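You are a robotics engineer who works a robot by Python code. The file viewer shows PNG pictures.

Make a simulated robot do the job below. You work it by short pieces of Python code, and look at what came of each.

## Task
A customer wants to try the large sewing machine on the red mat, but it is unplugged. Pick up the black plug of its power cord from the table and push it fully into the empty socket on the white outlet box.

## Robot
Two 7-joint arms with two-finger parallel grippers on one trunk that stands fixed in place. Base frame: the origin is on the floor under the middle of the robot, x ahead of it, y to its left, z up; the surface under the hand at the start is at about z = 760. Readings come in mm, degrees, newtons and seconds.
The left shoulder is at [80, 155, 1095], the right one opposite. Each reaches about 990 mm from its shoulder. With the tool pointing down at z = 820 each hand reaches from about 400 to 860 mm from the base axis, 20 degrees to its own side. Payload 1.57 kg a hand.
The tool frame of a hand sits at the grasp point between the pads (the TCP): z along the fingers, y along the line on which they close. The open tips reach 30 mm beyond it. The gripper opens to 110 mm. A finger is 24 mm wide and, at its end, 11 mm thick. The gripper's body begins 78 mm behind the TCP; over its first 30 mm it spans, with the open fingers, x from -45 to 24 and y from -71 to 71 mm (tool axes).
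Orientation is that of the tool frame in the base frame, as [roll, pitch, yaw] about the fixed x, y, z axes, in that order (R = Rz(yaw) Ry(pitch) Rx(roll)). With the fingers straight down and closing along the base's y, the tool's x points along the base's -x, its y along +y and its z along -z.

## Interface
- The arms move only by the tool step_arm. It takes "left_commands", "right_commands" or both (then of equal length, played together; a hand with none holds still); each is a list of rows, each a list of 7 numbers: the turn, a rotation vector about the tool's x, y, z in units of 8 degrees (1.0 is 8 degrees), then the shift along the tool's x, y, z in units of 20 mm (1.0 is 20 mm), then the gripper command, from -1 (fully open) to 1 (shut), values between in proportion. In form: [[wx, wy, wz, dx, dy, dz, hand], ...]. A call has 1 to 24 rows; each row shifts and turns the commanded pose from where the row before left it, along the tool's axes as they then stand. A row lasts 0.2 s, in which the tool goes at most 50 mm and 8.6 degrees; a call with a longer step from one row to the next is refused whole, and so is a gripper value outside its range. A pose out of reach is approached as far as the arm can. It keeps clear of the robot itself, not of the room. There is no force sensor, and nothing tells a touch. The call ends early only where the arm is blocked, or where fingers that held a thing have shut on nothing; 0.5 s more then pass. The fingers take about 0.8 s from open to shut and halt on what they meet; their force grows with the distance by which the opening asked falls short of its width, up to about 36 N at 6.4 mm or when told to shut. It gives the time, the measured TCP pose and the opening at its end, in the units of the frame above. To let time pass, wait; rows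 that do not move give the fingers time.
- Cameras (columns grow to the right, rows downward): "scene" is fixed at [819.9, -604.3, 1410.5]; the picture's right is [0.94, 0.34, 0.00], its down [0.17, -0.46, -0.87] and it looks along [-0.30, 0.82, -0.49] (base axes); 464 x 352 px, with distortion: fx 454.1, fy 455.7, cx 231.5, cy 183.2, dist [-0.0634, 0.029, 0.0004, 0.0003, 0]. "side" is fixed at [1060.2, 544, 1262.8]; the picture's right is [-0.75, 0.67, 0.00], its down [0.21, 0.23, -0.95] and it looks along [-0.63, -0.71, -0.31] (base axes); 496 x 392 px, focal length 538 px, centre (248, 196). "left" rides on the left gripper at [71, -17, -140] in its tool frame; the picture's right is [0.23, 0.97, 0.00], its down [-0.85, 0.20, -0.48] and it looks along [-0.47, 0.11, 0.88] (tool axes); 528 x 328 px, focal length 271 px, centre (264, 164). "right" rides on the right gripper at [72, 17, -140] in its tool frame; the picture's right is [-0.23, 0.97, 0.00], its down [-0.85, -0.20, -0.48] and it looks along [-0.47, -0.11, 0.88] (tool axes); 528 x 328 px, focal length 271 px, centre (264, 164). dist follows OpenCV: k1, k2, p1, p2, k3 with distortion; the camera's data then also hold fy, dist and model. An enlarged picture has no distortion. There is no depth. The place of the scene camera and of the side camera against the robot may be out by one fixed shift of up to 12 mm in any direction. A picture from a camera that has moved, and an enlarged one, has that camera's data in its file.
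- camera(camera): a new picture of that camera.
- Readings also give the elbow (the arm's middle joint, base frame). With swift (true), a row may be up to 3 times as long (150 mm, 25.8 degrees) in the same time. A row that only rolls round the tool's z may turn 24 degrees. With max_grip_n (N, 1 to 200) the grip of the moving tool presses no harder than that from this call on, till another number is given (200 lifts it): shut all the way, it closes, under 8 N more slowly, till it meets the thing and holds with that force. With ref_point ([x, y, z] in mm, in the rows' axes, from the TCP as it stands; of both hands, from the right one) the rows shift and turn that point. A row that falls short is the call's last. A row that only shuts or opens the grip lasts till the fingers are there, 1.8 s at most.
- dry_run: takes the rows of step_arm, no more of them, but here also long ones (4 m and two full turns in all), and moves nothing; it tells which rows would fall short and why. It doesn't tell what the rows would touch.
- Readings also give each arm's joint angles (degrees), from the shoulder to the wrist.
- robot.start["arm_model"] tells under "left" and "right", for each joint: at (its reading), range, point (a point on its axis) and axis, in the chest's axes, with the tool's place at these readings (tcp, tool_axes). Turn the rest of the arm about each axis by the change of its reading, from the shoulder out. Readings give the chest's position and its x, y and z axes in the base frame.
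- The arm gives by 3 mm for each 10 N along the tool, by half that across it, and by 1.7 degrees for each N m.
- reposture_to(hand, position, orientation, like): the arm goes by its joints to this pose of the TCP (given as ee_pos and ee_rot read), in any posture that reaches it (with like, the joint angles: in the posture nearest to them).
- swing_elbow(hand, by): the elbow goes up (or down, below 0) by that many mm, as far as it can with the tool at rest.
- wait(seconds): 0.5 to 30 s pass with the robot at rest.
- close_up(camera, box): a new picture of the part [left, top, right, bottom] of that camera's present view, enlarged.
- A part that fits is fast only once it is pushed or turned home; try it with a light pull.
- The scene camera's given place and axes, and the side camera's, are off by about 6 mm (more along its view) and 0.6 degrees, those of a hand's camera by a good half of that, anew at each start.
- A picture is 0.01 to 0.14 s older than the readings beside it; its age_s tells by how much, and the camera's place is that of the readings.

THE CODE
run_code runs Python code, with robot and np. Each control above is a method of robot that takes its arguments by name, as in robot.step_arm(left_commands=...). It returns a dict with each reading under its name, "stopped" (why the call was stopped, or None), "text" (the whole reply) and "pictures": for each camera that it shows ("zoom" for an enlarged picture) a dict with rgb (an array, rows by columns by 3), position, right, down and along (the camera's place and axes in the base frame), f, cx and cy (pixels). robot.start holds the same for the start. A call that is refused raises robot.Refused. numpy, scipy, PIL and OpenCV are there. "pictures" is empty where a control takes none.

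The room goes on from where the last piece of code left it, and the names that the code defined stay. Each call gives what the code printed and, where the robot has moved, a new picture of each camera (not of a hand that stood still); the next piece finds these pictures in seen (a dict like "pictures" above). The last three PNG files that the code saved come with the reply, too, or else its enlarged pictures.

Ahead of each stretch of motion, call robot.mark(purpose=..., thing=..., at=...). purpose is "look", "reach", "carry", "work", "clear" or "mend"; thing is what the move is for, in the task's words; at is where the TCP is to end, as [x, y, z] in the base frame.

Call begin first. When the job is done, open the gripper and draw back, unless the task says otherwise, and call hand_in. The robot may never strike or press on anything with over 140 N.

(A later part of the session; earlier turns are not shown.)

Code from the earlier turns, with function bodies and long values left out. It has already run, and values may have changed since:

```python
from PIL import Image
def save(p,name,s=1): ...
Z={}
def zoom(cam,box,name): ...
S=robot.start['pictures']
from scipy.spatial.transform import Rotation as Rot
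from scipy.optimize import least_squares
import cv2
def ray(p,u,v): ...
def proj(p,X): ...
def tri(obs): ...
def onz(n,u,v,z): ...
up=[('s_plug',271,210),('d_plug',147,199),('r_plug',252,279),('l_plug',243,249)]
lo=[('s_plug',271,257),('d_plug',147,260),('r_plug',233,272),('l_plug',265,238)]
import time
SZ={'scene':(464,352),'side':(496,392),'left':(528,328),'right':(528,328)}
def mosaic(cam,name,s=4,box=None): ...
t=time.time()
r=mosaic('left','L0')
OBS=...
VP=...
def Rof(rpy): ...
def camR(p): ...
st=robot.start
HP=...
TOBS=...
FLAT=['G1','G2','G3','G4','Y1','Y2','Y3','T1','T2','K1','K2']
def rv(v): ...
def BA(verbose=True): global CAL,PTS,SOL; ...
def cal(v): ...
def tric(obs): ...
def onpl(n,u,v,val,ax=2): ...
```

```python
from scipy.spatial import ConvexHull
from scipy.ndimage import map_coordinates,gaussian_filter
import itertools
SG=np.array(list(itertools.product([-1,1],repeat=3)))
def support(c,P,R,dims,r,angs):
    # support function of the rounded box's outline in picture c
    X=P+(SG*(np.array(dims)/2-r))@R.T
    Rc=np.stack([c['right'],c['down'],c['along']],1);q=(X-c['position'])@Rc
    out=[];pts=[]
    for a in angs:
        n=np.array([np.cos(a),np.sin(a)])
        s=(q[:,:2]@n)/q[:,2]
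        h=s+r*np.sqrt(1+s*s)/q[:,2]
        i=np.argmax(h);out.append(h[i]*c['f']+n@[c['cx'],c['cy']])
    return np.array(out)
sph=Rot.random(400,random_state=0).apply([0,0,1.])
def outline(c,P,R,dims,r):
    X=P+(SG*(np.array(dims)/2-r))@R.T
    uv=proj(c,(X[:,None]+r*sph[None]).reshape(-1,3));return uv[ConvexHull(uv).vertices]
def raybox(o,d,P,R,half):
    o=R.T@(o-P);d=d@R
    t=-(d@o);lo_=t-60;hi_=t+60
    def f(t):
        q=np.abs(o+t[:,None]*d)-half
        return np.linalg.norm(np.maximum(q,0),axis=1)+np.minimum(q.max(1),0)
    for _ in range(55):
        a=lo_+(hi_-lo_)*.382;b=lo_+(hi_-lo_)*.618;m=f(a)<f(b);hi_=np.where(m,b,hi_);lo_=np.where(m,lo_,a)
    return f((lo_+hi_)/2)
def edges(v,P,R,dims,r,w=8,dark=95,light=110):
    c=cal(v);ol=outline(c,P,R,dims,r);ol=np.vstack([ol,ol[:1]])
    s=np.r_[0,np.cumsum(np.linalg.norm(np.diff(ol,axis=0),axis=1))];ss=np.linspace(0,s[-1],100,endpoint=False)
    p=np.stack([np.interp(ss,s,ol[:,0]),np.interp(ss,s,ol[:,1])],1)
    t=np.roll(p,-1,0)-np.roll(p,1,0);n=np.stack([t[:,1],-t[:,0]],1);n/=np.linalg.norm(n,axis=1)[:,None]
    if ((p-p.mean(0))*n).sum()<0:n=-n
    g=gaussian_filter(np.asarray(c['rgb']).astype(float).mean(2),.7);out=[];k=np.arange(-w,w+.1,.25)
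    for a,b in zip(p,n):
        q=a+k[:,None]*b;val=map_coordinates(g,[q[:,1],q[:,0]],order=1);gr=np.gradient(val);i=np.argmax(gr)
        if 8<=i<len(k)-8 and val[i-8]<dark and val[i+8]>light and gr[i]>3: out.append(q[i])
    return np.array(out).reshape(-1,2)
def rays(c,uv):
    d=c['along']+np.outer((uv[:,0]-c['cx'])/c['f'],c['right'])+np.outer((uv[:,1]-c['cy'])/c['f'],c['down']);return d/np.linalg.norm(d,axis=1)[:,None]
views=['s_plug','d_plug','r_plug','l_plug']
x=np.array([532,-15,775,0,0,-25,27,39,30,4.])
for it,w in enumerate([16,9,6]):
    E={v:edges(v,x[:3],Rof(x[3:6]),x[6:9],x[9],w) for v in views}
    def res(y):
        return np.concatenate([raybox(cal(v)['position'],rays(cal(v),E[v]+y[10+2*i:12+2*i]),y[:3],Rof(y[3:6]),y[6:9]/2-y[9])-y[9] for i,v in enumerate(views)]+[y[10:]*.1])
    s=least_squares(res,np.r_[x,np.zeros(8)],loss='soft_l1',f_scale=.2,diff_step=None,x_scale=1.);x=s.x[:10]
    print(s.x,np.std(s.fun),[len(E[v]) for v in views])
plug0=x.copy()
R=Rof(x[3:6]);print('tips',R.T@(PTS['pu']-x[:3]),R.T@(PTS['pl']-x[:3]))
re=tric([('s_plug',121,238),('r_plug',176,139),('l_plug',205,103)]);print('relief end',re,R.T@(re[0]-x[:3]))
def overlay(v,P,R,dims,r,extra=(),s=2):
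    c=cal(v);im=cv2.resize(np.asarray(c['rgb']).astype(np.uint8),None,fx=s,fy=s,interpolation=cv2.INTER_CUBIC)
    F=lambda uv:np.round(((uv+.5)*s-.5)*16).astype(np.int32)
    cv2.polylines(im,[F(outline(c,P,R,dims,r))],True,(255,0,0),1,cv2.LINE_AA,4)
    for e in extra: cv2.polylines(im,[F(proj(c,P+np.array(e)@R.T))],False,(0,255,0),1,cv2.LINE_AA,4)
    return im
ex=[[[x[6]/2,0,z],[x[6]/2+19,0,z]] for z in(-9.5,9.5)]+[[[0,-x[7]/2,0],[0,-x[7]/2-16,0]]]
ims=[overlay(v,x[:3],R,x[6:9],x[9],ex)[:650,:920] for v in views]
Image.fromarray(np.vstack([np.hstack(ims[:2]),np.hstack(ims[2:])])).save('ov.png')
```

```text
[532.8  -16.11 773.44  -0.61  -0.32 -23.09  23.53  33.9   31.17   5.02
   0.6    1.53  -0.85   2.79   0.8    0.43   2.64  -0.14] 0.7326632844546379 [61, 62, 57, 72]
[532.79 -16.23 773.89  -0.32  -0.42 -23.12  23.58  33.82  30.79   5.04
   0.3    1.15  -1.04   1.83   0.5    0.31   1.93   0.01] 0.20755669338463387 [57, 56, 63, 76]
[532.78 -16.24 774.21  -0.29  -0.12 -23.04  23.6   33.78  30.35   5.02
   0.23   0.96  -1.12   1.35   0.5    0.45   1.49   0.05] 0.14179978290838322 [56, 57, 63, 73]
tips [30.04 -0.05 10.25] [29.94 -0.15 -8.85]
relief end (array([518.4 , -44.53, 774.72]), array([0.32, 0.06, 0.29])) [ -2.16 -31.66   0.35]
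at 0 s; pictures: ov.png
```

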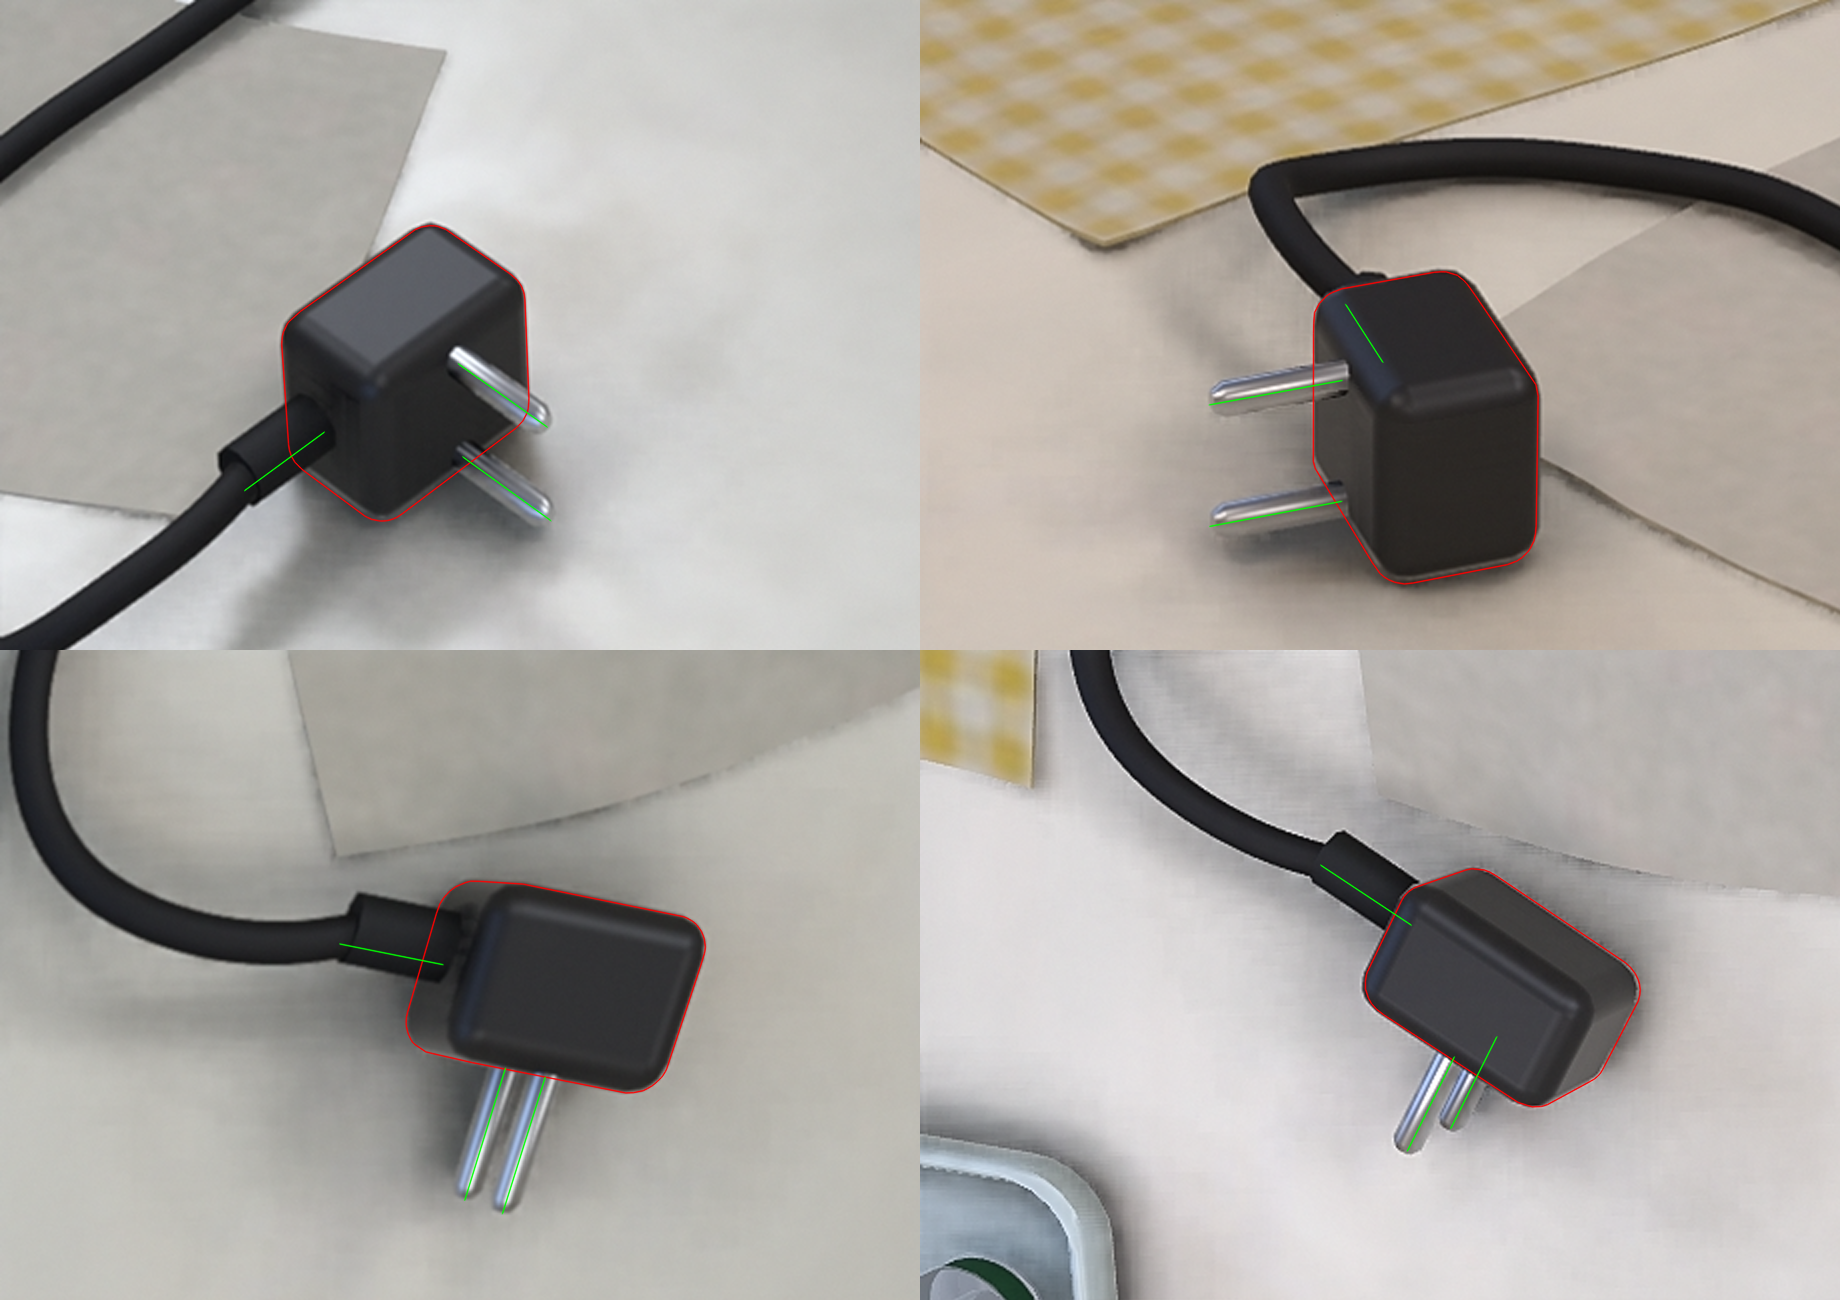

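```python
R0=np.diag([-1.,1,-1])
def Rtool(yaw,tilt): return Rof([0,0,yaw])@Rof([0,-tilt,0])@R0
def handcam(p,R,h='right'):
    t,Rc=SOL['X'][h];M=R@Rc
    return dict(position=p+R@t,right=M[:,0],down=M[:,1],along=M[:,2],f=270.7,cx=264.,cy=164.)
def hidden(p,R,X,w,h='right'):
    o=SOL['X'][h][0];q=(X-p)@R;d=q-o;L=np.linalg.norm(d,axis=1);d/=L[:,None]
    ts=np.arange(5,260,1.);pts=o+ts[None,:,None]*d[:,None,:];ok=ts[None]<L[:,None]
    x,y,z=pts[...,0],np.abs(pts[...,1]),pts[...,2]
    body=(x<24)&(x>-45)&(y<65)&(z<-78)&(z>-140)
    fin=(abs(x)<13)&(y>w/2)&(y<w/2+np.where(z>0,11,16))&(z<30)&(z>-80)
    return ((body|fin)&ok).any(1)
sock=np.array([[830,0,844],[830,-20,824],[830,20,824],[830,-20,864],[830,20,864.]])
p0=np.array(st['right_ee_pos'])
for tilt in (0,10,15,20):
    Rg=Rtool(-23,tilt);pg=np.array([532.8,-16.2,781])-30*Rg[:,2];pre=pg-70*Rg[:,2]
    for s in (.3,.45,.6,.8,1):
        p=p0+(pre-p0)*s
        for yaw,w in ((-23*s,110-50*s),(-23,60)):
            R=Rtool(yaw,tilt*yaw/-23)
            print(tilt,s,p,round(yaw),proj(handcam(p,R),sock[0]),hidden(p,R,sock,w)*1,proj(handcam(p,R),plug0[:3]))
```

```text
0 0.3 [ 539.52 -143.88 1079.87] -7 [395.71 208.94] [1 1 1 1 1] [340.33  34.09]
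0 0.3 [ 539.52 -143.88 1079.87] -23 [438.76 172.71] [0 0 0 1 1] [330.39  10.53]
0 0.45 [ 538.08 -116.52 1037.25] -10 [400.28 224.35] [1 1 1 1 1] [327.33  40.21]
0 0.45 [ 538.08 -116.52 1037.25] -23 [437.22 196.82] [1 1 1 1 1] [319.91  24.93]
0 0.6 [536.64 -89.16 994.64] -14 [405.8  243.81] [1 1 1 1 1] [312.33  50.33]
0 0.6 [536.64 -89.16 994.64] -23 [435.45 224.6 ] [1 1 1 1 1] [307.59  41.85]
0 0.8 [534.72 -52.68 937.82] -18 [415.44 277.89] [1 1 1 1 1] [288.89  71.88]
0 0.8 [534.72 -52.68 937.82] -23 [432.63 268.98] [1 1 1 1 1] [287.36  69.64]
0 1 [532.8 -16.2 881. ] -23 [429.08 324.65] [1 1 1 1 1] [260.96 105.9 ]
0 1 [532.8 -16.2 881. ] -23 [429.08 324.65] [1 1 1 1 1] [260.96 105.9 ]
10 0.3 [ 534.72 -141.84 1079.41] -7 [391.6  200.97] [1 1 1 1 1] [338.94  26.38]
10 0.3 [ 534.72 -141.84 1079.41] -23 [429.08 142.88] [0 0 0 0 0] [328.69 -29.67]
10 0.45 [ 530.89 -113.47 1036.57] -10 [393.88 212.59] [1 1 1 1 1] [325.34  30.38]
10 0.45 [ 530.89 -113.47 1036.57] -23 [425.59 168.68] [0 0 0 1 0] [317.62  -7.79]
10 0.6 [527.05 -85.09 993.73] -14 [396.77 228.02] [1 1 1 1 1] [309.9   40.05]
10 0.6 [527.05 -85.09 993.73] -23 [421.72 197.26] [1 1 1 1 1] [304.99  17.16]
10 0.8 [521.93 -47.25 936.6 ] -18 [401.93 255.27] [1 1 1 1 1] [286.56  64.26]
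10 0.8 [521.93 -47.25 936.6 ] -23 [415.86 240.5 ] [1 1 1 1 1] [285.12  56.42]
10 1 [516.82  -9.42 879.48] -23 [409.03 290.96] [1 1 1 1 1] [260.67 104.73]
10 1 [516.82  -9.42 879.48] -23 [409.03 290.96] [1 1 1 1 1] [260.67 104.73]
15 0.3 [ 532.37 -140.85 1078.85] -7 [389.7  197.09] [1 1 1 1 1] [338.31  22.46]
15 0.3 [ 532.37 -140.85 1078.85] -23 [425.31 127.98] [0 0 0 0 0] [328.32 -52.28]
15 0.45 [ 527.36 -111.97 1035.72] -10 [390.97 206.9 ] [1 1 1 1 1] [324.43  25.37]
15 0.45 [ 527.36 -111.97 1035.72] -23 [420.84 154.85] [0 0 0 0 0] [316.78 -25.63]
15 0.6 [522.35 -83.09 992.6 ] -14 [392.74 220.43] [1 1 1 1 1] [308.77  34.87]
15 0.6 [522.35 -83.09 992.6 ] -23 [415.99 184.01] [1 1 0 1 1] [303.86   4.17]
15 0.8 [515.66 -44.59 935.09] -18 [396.08 244.55] [1 1 1 1 1] [285.43  60.57]
15 0.8 [515.66 -44.59 935.09] -23 [408.83 226.99] [1 1 1 1 1] [284.05  49.88]
15 1 [508.98  -6.09 877.59] -23 [400.75 275.49] [1 1 1 1 1] [260.52 104.18]
15 1 [508.98  -6.09 877.59] -23 [400.75 275.49] [1 1 1 1 1] [260.52 104.18]
20 0.3 [ 530.08 -139.87 1078.06] -7 [387.89 193.27] [1 1 1 1 1] [337.74  18.47]
20 0.3 [ 530.08 -139.87 1078.06] -23 [422.21 112.95] [0 0 0 0 0] [328.35 -77.09]
20 0.45 [ 523.91 -110.51 1034.54] -10 [388.23 201.32] [1 1 1 1 1] [323.58  20.28]
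20 0.45 [ 523.91 -110.51 1034.54] -23 [416.73 141.05] [0 0 0 0 0] [316.18 -44.72]
20 0.6 [517.75 -81.14 991.02] -14 [389.   213.01] [1 1 1 1 1] [307.69  29.65]
20 0.6 [517.75 -81.14 991.02] -23 [410.9  170.93] [0 0 0 1 1] [302.86  -9.31]
20 0.8 [509.53 -41.99 933.  ] -18 [390.75 234.15] [1 1 1 1 1] [284.35  56.98]
20 0.8 [509.53 -41.99 933.  ] -23 [402.53 213.85] [1 1 1 1 1] [283.03  43.41]
20 1 [501.32  -2.84 874.97] -23 [393.38 260.74] [1 1 1 1 1] [260.38 103.65]
20 1 [501.32  -2.84 874.97] -23 [393.38 260.74] [1 1 1 1 1] [260.38 103.65]
at 0 s; pictures: none, as the robot has not moved
```

```python
from scipy.spatial.transform import Slerp
CMD={'right':(np.array(st['right_ee_pos']),Rof(st['right_ee_rot']),110.)}
def gw(w): return float(np.clip(1-2*w/110,-1,1))
def rows_for(poses,h='right'):
    p,R,w=CMD[h];rows=[]
    for q,Q,ww in poses:
        rows.append([*(np.degrees(Rot.from_matrix(R.T@Q).as_rotvec())/8),*(R.T@(q-p)/20),gw(ww)]);p,R=q,Q
    return [[float(a) for a in r] for r in rows]
def ease(n):
    t=np.arange(1,n+1)/n;return .35*t+.65*(3*t*t-2*t**3)
def line(q,Q,ww,n,h='right',via=None,start=None):
    p,R,w=start or CMD[h];sl=Slerp([0,1],Rot.from_matrix([R,Q]));q=np.array(q,float);out=[]
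    for s in np.clip(ease(n),0,1):
        pos=p+(q-p)*s if via is None else (1-s)**2*p+2*s*(1-s)*np.array(via)+s*s*q
        out.append((pos,sl(s).as_matrix(),w+(ww-w)*s))
    return out
LOG=[]
def go(poses,h='right',**kw):
    global last
    r=robot.step_arm(**{h+'_commands':rows_for(poses,h)},**kw);CMD[h]=poses[-1];last=r
    p=np.array(r[h+'_ee_pos']);R=Rof(r[h+'_ee_rot']);LOG.append((poses[-1],p,R))
    print('stopped',r['stopped'],'t',r['time'],'pos',p,'rot',r[h+'_ee_rot'],'w',r[h+'_width'],'\n err',p-CMD[h][0],np.degrees(Rot.from_matrix(R@CMD[h][1].T).as_rotvec()),'\n joints',r[h+'_joint angles'],'elbow',r[h+'_elbow'])
    return r
def dry(poses,h='right'): print(robot.dry_run(**{h+'_commands':rows_for(poses,h)})['text'])
def newpose(k,view,h='right'):
    HP[k]=dict(hand=h,p=np.array(last[h+'_ee_pos']),R=Rof(last[h+'_ee_rot']),view=view,w=last[h+'_width']);VP[view]=k
path=line([531,-131,1065],Rtool(-23,15),60,6)
dry(path)
robot.mark(purpose='reach',thing='black plug',at=[526,-13,810])
go(path)
c=handcam(*CMD['right'][:2]);u,v=proj(c,sock[0])
zoom('right',[int(u-44),int(v-27),int(u+44),int(v+28)],'r1_sock')
```

```text
every row is in reach
stopped None t 2.3 pos [ 528.9 -128.5 1065.1] rot [179.9, 14.9, 157.1] w 60.2 
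 err [-2.1  2.5  0.1] [0.13 0.05 0.13] 
 joints [-16.9, 9.1, -5.5, 119.2, -24.0, 43.2, 49.7] elbow [178.6, -189.8, 1475.6]
r1_sock (328, 528, 3) {'position': array([ 439.4,  -73.7, 1181.6]), 'right': array([0.58, 0.81, 0.06]), 'down': array([ 0.57, -0.46,  0.68]), 'along': array([ 0.58, -0.36, -0.73]), 'f': 1614.4, 'cx': -684.2, 'cy': 328.0, 'age_s': 0.043}
at 2 s; pictures: scene, right, side, r1_sock.png
```

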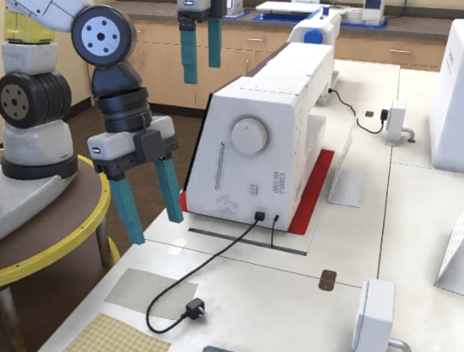

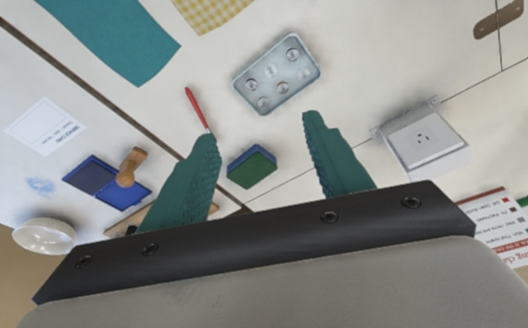

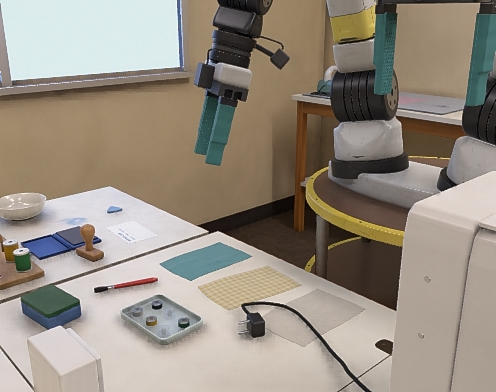

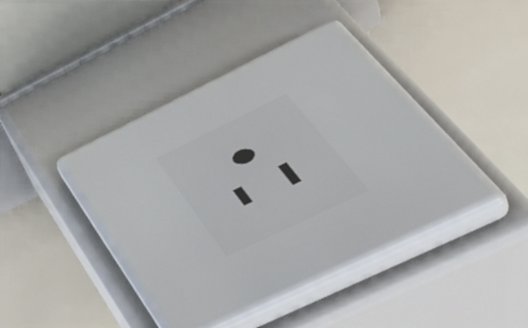

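```python
mosaic('right','R1',box=[0,0,528,270]);newpose('r1','R1');VP['r1_sock']='r1'
mosaic('scene','S1',box=[80,110,200,260]);VP['S1']='scene'
mosaic('side','D1',box=[160,60,290,180]);VP['D1']='side'
a=Z['S1']['rgb'];b=Z['D1']['rgb'];im=np.zeros((600,1000,3),np.uint8);im[:600,:480]=a;im[:480,480:]=b;Image.fromarray(im).save('SD1.png')
print(HP['r1']['R'].T@(Z['R1']['position']-HP['r1']['p']),SOL['NOM']['right'][0])
c=handcam(HP['r1']['p'],HP['r1']['R']);CAL['r1']=(c['position'],camR(c))
for n,uv in dict(gnd=(243,156),s1=(242,196),s2=(289,173),f1=(157,160),f2=(287,94),f3=(368,191),f4=(224,256),p1=(56,162),p2=(336,19),p3=(509,197)).items(): print(n,onpl('r1_sock',*uv,830,0))
```

```text
[  70.32   15.9  -139.24] [  73.04   15.7  -139.97]
gnd [830.     0.57 835.35]
s1 [830.    -5.87 848.44]
s2 [830.     6.93 848.28]
f1 [830.   -17.93 822.12]
f2 [830.    19.36 821.59]
f3 [830.    18.84 865.63]
f4 [830.   -18.47 864.92]
p1 [830.   -41.01 804.32]
p2 [830.    41.66 803.93]
p3 [830.    42.04 886.28]
at 2 s; pictures: S1.png, D1.png, SD1.png
```

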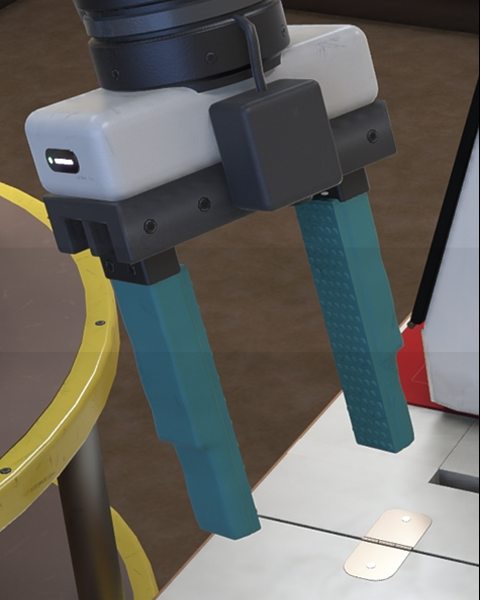

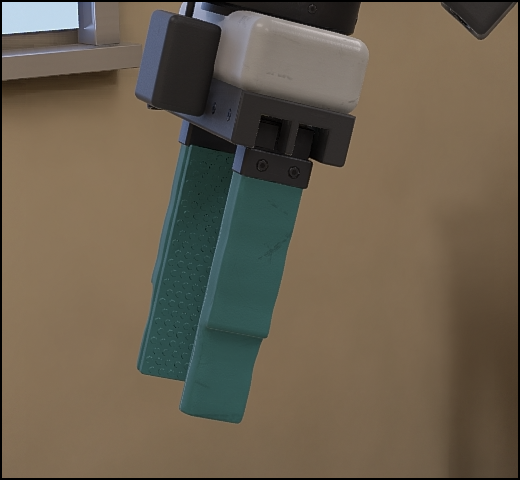

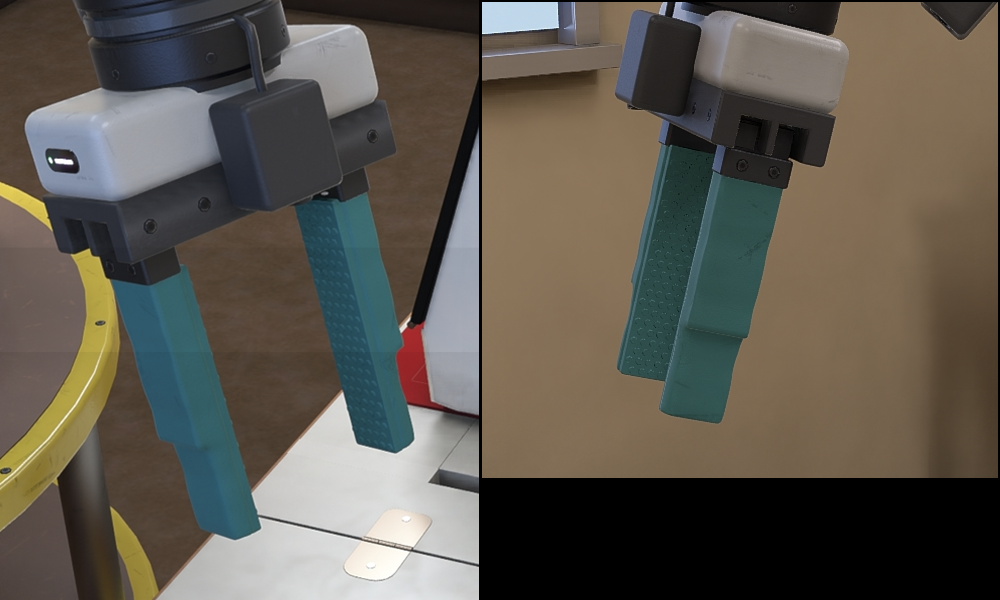

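View /workdir/runs/start0/R1.png

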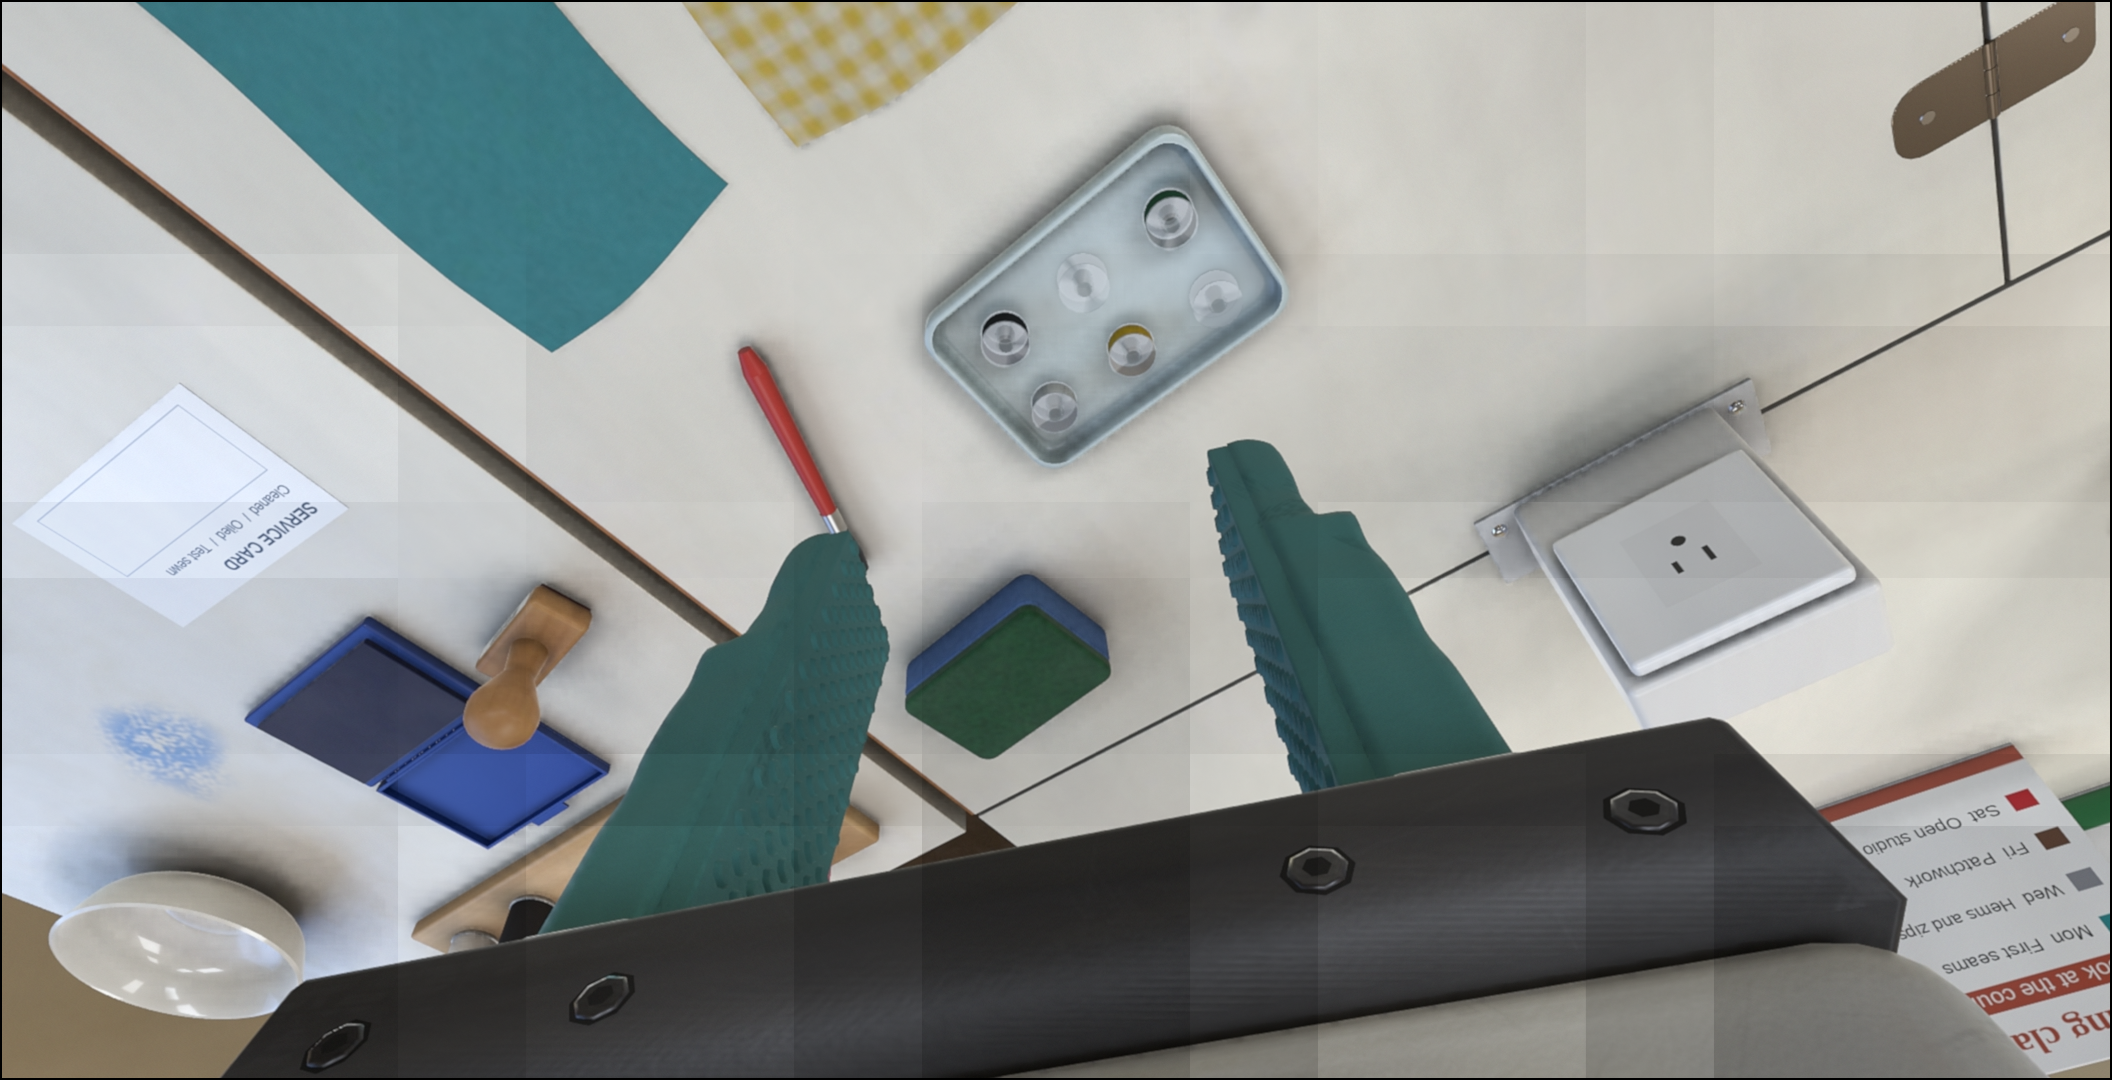

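```python
acc=[]
for i in range(6):
    p=robot.close_up(camera='right',box=[400,124,444,152])['pictures']['zoom'];acc.append(np.asarray(p['rgb']).astype(float))
m=np.mean(acc,0);print(p['f'],np.std(acc,0).mean())
g=m.mean(2);md=np.median(g)
e=np.clip((g-md)*8+128,0,255).astype(np.uint8)
Image.fromarray(np.hstack([m.astype(np.uint8),np.dstack([e]*3)])).resize((2112,656),Image.BICUBIC).save('a.png')
for uv in [(280,11),(394,22),(392,98),(268,86)]: print(onpl('s_box2b',*uv,889))
yc=np.mean([onpl('s_box2b',*uv,889)[1] for uv in [(280,11),(394,22),(392,98),(268,86)]])
x=np.array([817,yc,845,0,0,0,24,30,40,5.])
for w in (20,10,6):
    E2=edges('s_box2b',x[:3],np.eye(3),x[6:9],5,w);c=cal('s_box2b')
    s=least_squares(lambda y:raybox(c['position'],rays(c,E2),np.array([y[0],yc,y[1]]),np.eye(3),y[2:5]/2-5)-5,x[[0,2,6,7,8]],loss='soft_l1',f_scale=.3);x[[0,2,6,7,8]]=s.x;print(x)
Image.fromarray(overlay('s_box2b',x[:3],np.eye(3),x[6:9],5,s=3)).save('b.png')
```

```text
3171.2 4.7887042791158825
[ 839.04 1049.49  889.  ]
[ 882.7  1050.34  889.  ]
[883.59 957.09 889.  ]
[838.38 955.51 889.  ]
[ 816.63 1003.11  843.36    0.      0.      0.     23.76   23.6    35.82
    5.  ]
[ 816.64 1003.11  843.46    0.      0.      0.     23.75   34.12   32.17
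    5.  ]
[ 816.66 1003.11  843.42    0.      0.      0.     23.78   28.84   34.03
    5.  ]
at 2 s; pictures: b.png
```

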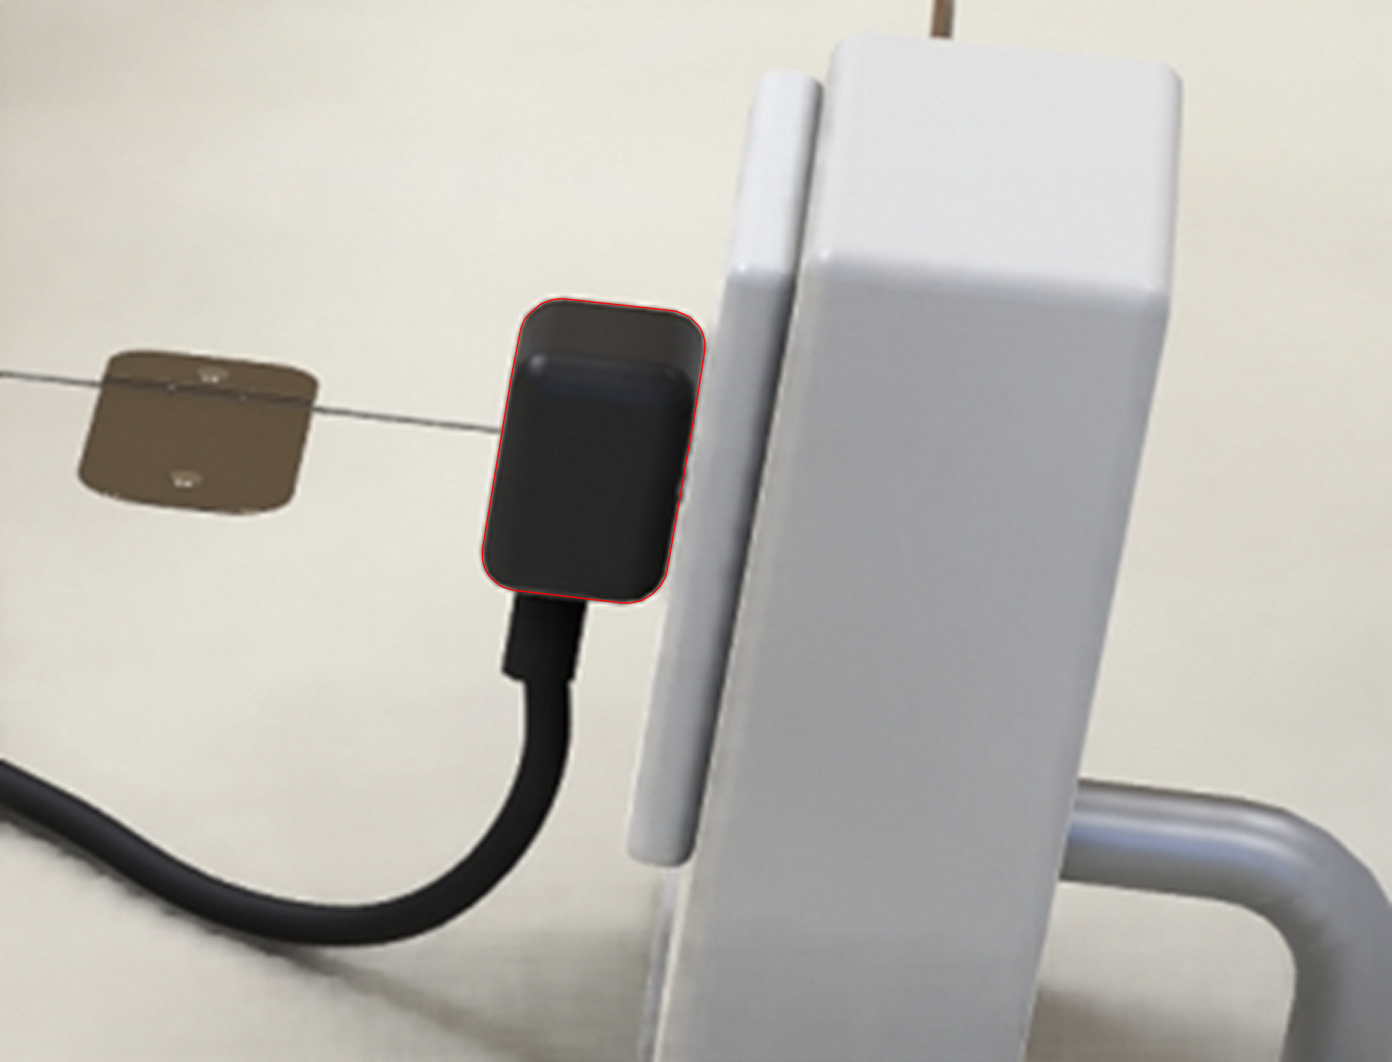

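View /workdir/runs/start0/a.png

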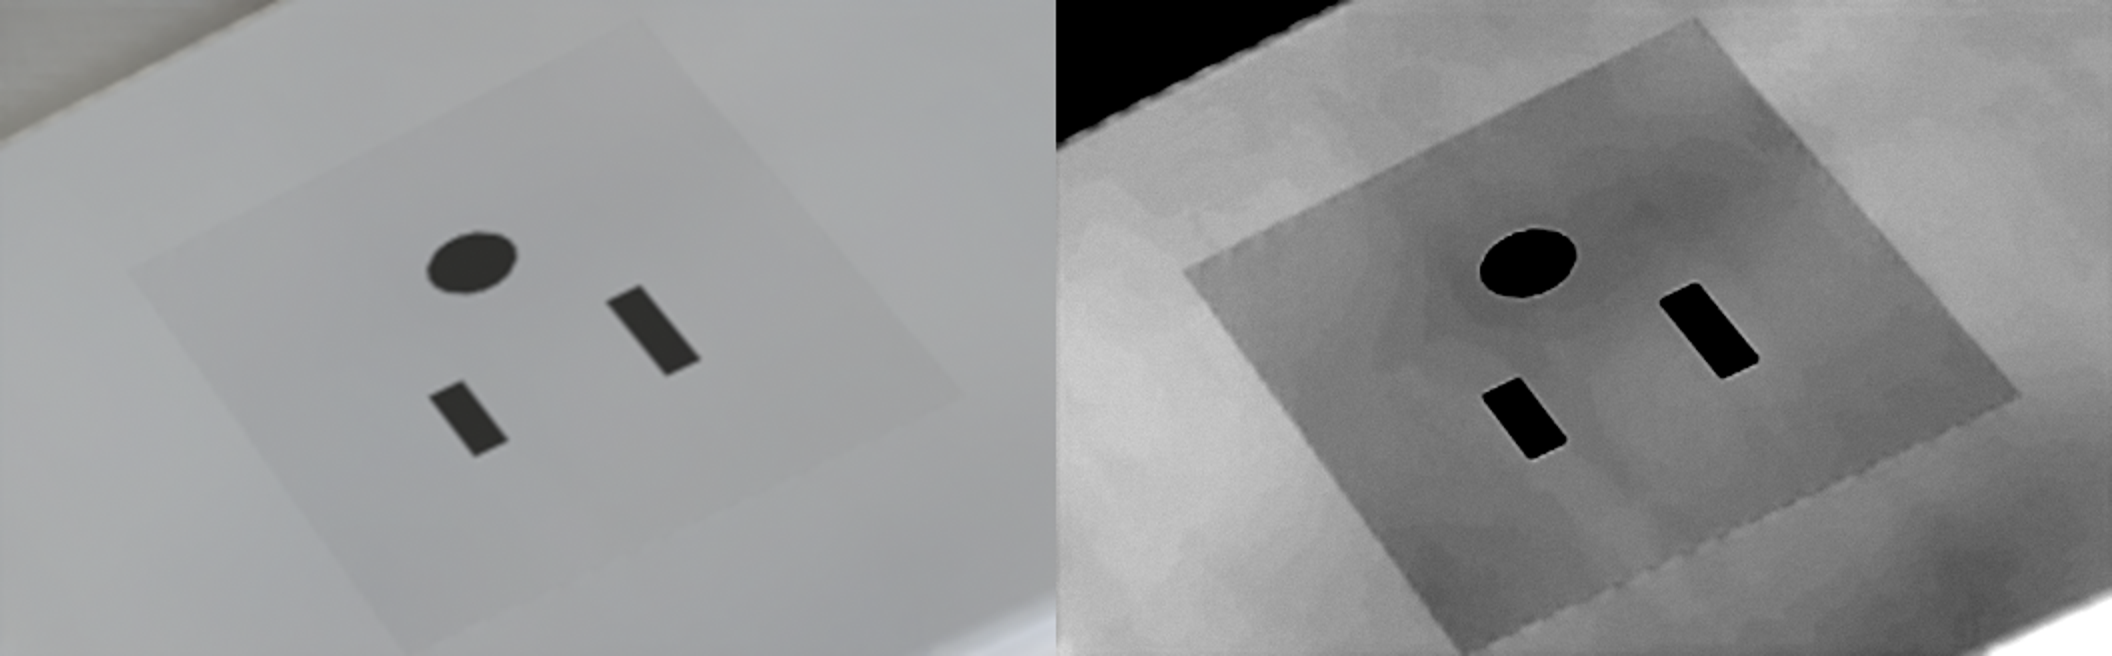

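```python
import inspect
for n,uv in dict(Y3=(801,147),T1=(728,184),T2=(552,352),C1=(180,382),C2=(348,508),C3=(183,626),C4=(13,523),H2a=(1927,118),H2b=(2071,34),b1=(1006,344),b2=(1171,223),b3=(1132,354)).items(): OBS[n].append(('R1',*uv))
OBS['X1']=[('R0',1794,655),('R1',2008,284)];OBS['sc1']=[('r_box',207,158),('R1',1499,530)]
TOBS+=[('r1','tip',1,1,'S1',355,443),('r1','tip',-1,1,'S1',397,453),('r1','tip',-1,-1,'D1',141,373),('r1','tip',-1,1,'D1',180,409),('r1','tip',1,1,'R1',1208,452),('r1','tip',1,-1,'R1',850,532),('r1','tip',-1,-1,'R1',888,652)]
def BA(verbose=True):
    global CAL,PTS,SOL
    NOM={}
    for h in ('left','right'):
        ks=[k for k in HP if HP[k]['hand']==h]
        R=Rot.from_matrix([HP[k]['R'].T@camR(Z[HP[k]['view']]) for k in ks]).mean().as_matrix()
        NOM[h]=(np.array({'left':[71,-17,-140.],'right':[72,17,-140.]}[h]),R)
    idx={};x0=[]
    def add(n,v): idx[n]=slice(len(x0),len(x0)+len(v));x0.extend(v)
    for n in ['scene','side','Xleft','Xright']+list(HP): add(n,[0]*6)
    add('shift',[0]*3);add('geo',[11,24,25,45,-85,0,30]);add('zt',[760])
    for n,o in OBS.items(): add('P'+n,list(PTS[n] if n in PTS else tri(o)[0]))
    C0={n:camR(Z[v]) for n,v in (('scene','S0'),('side','D0'))};C0.update({k:camR(Z[h['view']]) for k,h in HP.items()})
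    def poses(x):
        C={};T={}
        for n,v in (('scene','S0'),('side','D0')):
            d=x[idx[n]];C[n]=(Z[v]['position']+d[:3]+x[idx['shift']],rv(d[3:])@C0[n])
        for k,h in HP.items():
            d=x[idx[k]];p=h['p']+d[:3];R=rv(d[3:])@h['R'];T[k]=(p,R)
            e=x[idx['X'+h['hand']]];t,Rc=NOM[h['hand']]
            C[k]=(p+R@(t+e[:3]),R@rv(e[3:])@Rc)
        return C,T
    def pr(C,v,X):
        c,R=C[VP[v]];q=R.T@(X-c);z=Z[v]
        return np.array([z['cx']+z['f']*q[0]/q[2],z['cy']+z['f']*q[1]/q[2]])
    def res(x,lab=False):
        C,T=poses(x);r=[];L=[]
        for n,o in OBS.items():
            for v,a,b in o: r.append((pr(C,v,x[idx['P'+n]])-[a,b])/1.2);L.append((n,v))
        g=x[idx['geo']]
        for k,kind,sx,sy,v,a,b in TOBS:
            q={'tip':[sx*g[0],sy*(HP[k]['w']/2+g[5]),g[6]],'s1':[g[1],sy*g[2],g[4]],'s2':[g[1],sy*g[3],g[4]]}[kind]
            r.append((pr(C,v,T[k][0]+T[k][1]@q)-[a,b])/(3.5 if VP[v]==k and kind=='tip' else 2));L.append((kind,k,v,sx,sy))
        for n in ('scene','side'): r.append(x[idx[n]]/[5,5,5,.5,.5,.5]);L.append(n)
        for n in ('Xleft','Xright'): r.append(x[idx[n]]/[3,3,4,.35,.35,.35]);L.append(n)
        r.append(x[idx['shift']]/6);L.append('shift')
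        for k,h in HP.items():
            r.append(x[idx[k]]/[.9,.9,.9,.1,.1,.1]);L.append(k)
            t,Rc=NOM[h['hand']];z=Z[h['view']]
            r.append(np.r_[(T[k][0]+T[k][1]@t-z['position'])/.8,np.degrees(Rot.from_matrix(T[k][1]@Rc@C0[k].T).as_rotvec())/.1]);L.append(k+'c')
        r.append(np.array([(g[6]-29.7)/.5,g[5]/.5,(g[1]-24)/5]));L.append('geo')
        r.append(np.array([(x[idx['P'+n]][2]-x[idx['zt']][0]-(0.8 if n[0] in 'GYT' else 0))/.5 for n in FLAT]));L.append('flat')
        return (r,L) if lab else np.concatenate(r)
    s=least_squares(res,np.array(x0,float),loss='soft_l1',f_scale=2,ftol=1e-5)
    x=s.x;C,T=poses(x);CAL=C;PTS={n:x[idx['P'+n]] for n in OBS}
    cov=np.linalg.inv(s.jac.T@s.jac);sd=np.sqrt(np.diag(cov))
    SOL=dict(T=T,X={h:(NOM[h][0]+x[idx['X'+h]][:3],rv(x[idx['X'+h]][3:])@NOM[h][1]) for h in NOM},NOM=NOM,zt=x[idx['zt']][0],sd={n:sd[idx['P'+n]] for n in OBS},geo=x[idx['geo']])
    if verbose:
        print('cost',s.cost,len(s.fun),len(x))
        for n in idx:
            if n[0]!='P': print(n,x[idx[n]],'+-',sd[idx[n]])
        for r,l in zip(*res(x,True)):
            if np.abs(r).max()>2.2: print('  big',l,r)
BA()
print(PTS['pu'],PTS['pl'],SOL['T']['r0'][0],SOL['T']['r1'][0])
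print('sponge',[tric(o) for o in ([('R0',863,679),('R1',903,707),('D0',208,1136)],[('R0',1022,618),('R1',1030,601),('D0',325,1209)],[('R0',1061,712),('R1',1113,672),('D0',190,1263)],[('R0',910,766),('R1',988,762),('D0',79,1190)])])
print('tray',[tric(o) for o in ([('R0',1043,350),('R1',927,338),('D0',640,1179)],[('R0',1291,281),('R1',1168,130),('D0',811,1277)],[('R0',1319,447),('R1',1287,297),('D0',655,1358)],[('R0',1089,508),('R1',1053,467),('D0',482,1243)])])
AM=st['arm_model']['right'];CH=np.array(st['chest position']);CA=np.array(st['chest axes']).T
def fk(q):
    R=np.eye(3);t=np.zeros(3);P=[];A=[]
    for i in range(7):
        p=R@np.array(AM['point'][i])+t;a=R@np.array(AM['axis'][i]);P.append(CH+CA@p);A.append(CA@a)
        M=rv(a/np.linalg.norm(a)*(q[i]-AM['at'][i]));R=M@R;t=M@(t-p)+p
    return CH+CA@(R@np.array(AM['tcp'])+t),CA@R@np.array(AM['tool_axes']).T,np.array(P),np.array(A)
def ik(p,R,q0):
    rg=np.array(AM['range'])
    def f(q):
        a,b,_,_=fk(q);return np.r_[a-p,np.degrees(Rot.from_matrix(b@R.T).as_rotvec())*5,(q-q0)*.02]
    s=least_squares(f,np.clip(q0,rg[:,0]+.1,rg[:,1]-.1),bounds=(rg[:,0],rg[:,1]));return s.x,np.abs(s.fun[:6]).max()
Pc=np.array([532.8,-16.2,775.]);Rp=Rof([0,0,-23]);Ri=Rof([90,0,0]);Sc=np.array([830,.3,844.])
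def grip(th):
    Rt=Rtool(0,th);n=-Rt[:,2]
    return np.array([-2,0,0])+n*(5.7+30)-Rt[:,0]*2.5,Rt
for th in (20,30,40):
    gp,gR=grip(th)
    A=(Pc+Rp@gp,Rp@gR,60);B=(Sc+[-45,0,0]+Ri@gp,Ri@gR,60);Cc=(Sc+[-12,0,0]+Ri@gp,Ri@gR,60)
    path=line(*A,4)+line(*B,14,via=[600,-20,960],start=A)+[Cc]
    dry(path);q=np.array(last['right_joint angles'])
    for i,(p,R,w) in enumerate(path):
        q,e=ik(p,R,q)
        if i in(3,18): print(th,q,round(e,1),'elbow',fk(q)[2][3],'wrist',fk(q)[2][5],fk(q)[3][5])
```

```text
cost 41.56432701912422 299 131
scene [-0.66 -0.88  3.35  0.17  0.23 -0.2 ] +- [3.28 3.49 3.38 0.1  0.12 0.11]
side [-0.02  4.06 -2.29  0.24 -0.28 -0.14] +- [3.32 3.57 3.38 0.08 0.14 0.1 ]
Xleft [ 2.5  -4.25 -8.41  0.04  0.12  0.22] +- [0.59 0.38 0.87 0.08 0.13 0.09]
Xright [ 0.4   2.02 -3.34 -0.07 -0.24  0.07] +- [0.58 0.36 0.84 0.08 0.14 0.09]
r0 [-0.51 -0.25  0.28  0.   -0.04 -0.02] +- [0.49 0.55 0.45 0.06 0.06 0.05]
l0 [-0.68 -0.   -0.18  0.01 -0.01 -0.01] +- [0.61 0.58 0.52 0.06 0.07 0.07]
r1 [ 0.43 -1.2  -0.05  0.01  0.03  0.04] +- [0.49 0.51 0.45 0.06 0.06 0.05]
shift [-0.99  4.42  1.36] +- [3.27 3.34 3.36]
geo [ 11.6   23.14  25.31  46.15 -87.76   1.05  29.83] +- [0.18 0.71 0.36 0.64 0.95 0.26 0.5 ]
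zt [759.81] +- [1.24]
[560.13 -28.02 784.39] [560.01 -28.17 765.27] [ 541.89 -198.85 1165.38] [ 529.33 -129.7  1065.05]
sponge [(array([ 735.31, -349.75,  790.65]), array([0.54, 0.45, 0.13])), (array([ 721.63, -256.97,  786.6 ]), array([0.95, 0.73, 1.  ])), (array([ 784.14, -250.14,  788.54]), array([1.68, 1.05, 0.91])), (array([ 797.34, -341.93,  789.78]), array([0.56, 0.62, 0.67]))]
tray [(array([ 590.48, -213.08,  771.41]), array([1.91, 1.74, 0.41])), (array([583.6 , -91.5 , 772.03]), array([1.21, 1.1 , 0.82])), (array([667.12, -86.37, 771.91]), array([1.14, 0.59, 0.68])), (array([ 673.97, -208.67,  772.43]), array([0.63, 0.2 , 0.59]))]
every row is in reach
20 [-50.34  50.02 -30.81 125.49 -34.51   1.21  86.94] 0.0 elbow [ 300.57   41.23 1355.67] wrist [ 445.31   20.93 1037.73] [-0.84  0.42 -0.34]
20 [ 16.33  84.93   8.03  52.34 -98.07 -74.72 130.74] 0.0 elbow [ 459.62 -258.56 1074.41] wrist [ 722.96 -262.42  844.  ] [-0.71  0.26 -0.65]
every row is in reach
30 [ -33.63   47.29   -5.44  129.87 -112.44   29.68  162.87] 0.0 elbow [ 343.64  -23.91 1356.51] wrist [ 404.63   38.21 1017.59] [-0.61 -0.78 -0.15]
30 [  44.2   101.99   69.72   68.69 -163.49  -34.34  145.62] 0.0 elbow [ 378.21 -376.29  963.01] wrist [ 678.75 -242.28  844.  ] [-0.49  0.28 -0.83]
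every row is in reach
40 [ -31.33   51.64    2.17  132.56 -118.12   47.65  172.  ] 0.0 elbow [ 362.34  -17.43 1332.62] wrist [367.78  53.86 990.07] [-0.49 -0.87 -0.09]
40 [  49.85  107.69   75.49   80.5  -163.23  -17.04  138.57] 0.0 elbow [ 347.49 -390.36  926.46] wrist [ 638.71 -214.76  844.  ] [-0.51  0.43 -0.75]
at 2 s; pictures: scene, side
```

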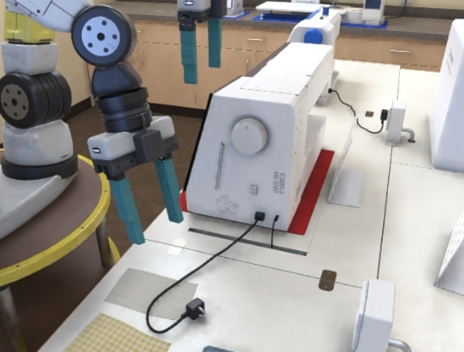

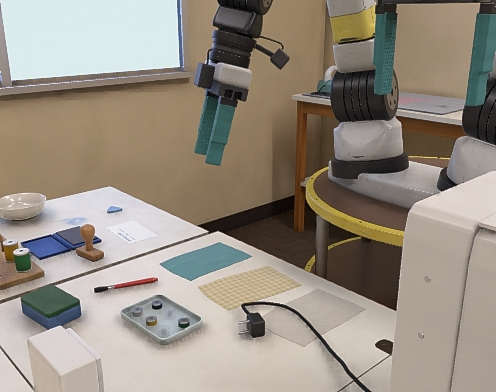

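```python
mosaic('scene','S1w',box=[40,0,240,200]);VP['S1w']='scene'
mosaic('side','D1w',box=[170,0,300,120]);VP['D1w']='side'
p,R=SOL['T']['r1'];_,_,P,A=fk(np.array(last['right_joint angles']));W=p-243*R[:,2];a=A[5];print(W,P[5],a)
ims=[]
for v,s in (('S1w',1.25),('D1w',1000/480)):
    c=cal(v);im=cv2.resize(c['rgb'],None,fx=s,fy=s,interpolation=cv2.INTER_CUBIC);t=np.linspace(0,2*np.pi,60)[:,None]
    e1=R[:,2];e2=np.cross(a,e1)
    for h in (-40,40): cv2.polylines(im,[np.int32(proj(c,W+h*a+38*(np.cos(t)*e1+np.sin(t)*e2))*s)],True,(255,0,0),1)
    for z in (-85,-130): cv2.polylines(im,[np.int32(proj(c,p+np.array([[24,62,z],[-24,62,z],[-24,-62,z],[24,-62,z]])@R.T)*s)],True,(0,255,0),1)
    ims.append(im[:1000])
Image.fromarray(np.hstack(ims)).save('a.png')
```

```text
[ 471.7  -105.84 1299.91] [ 468.26 -105.29 1301.14] [-0.43  0.88 -0.2 ]
at 2 s; pictures: S1w.png, D1w.png
```

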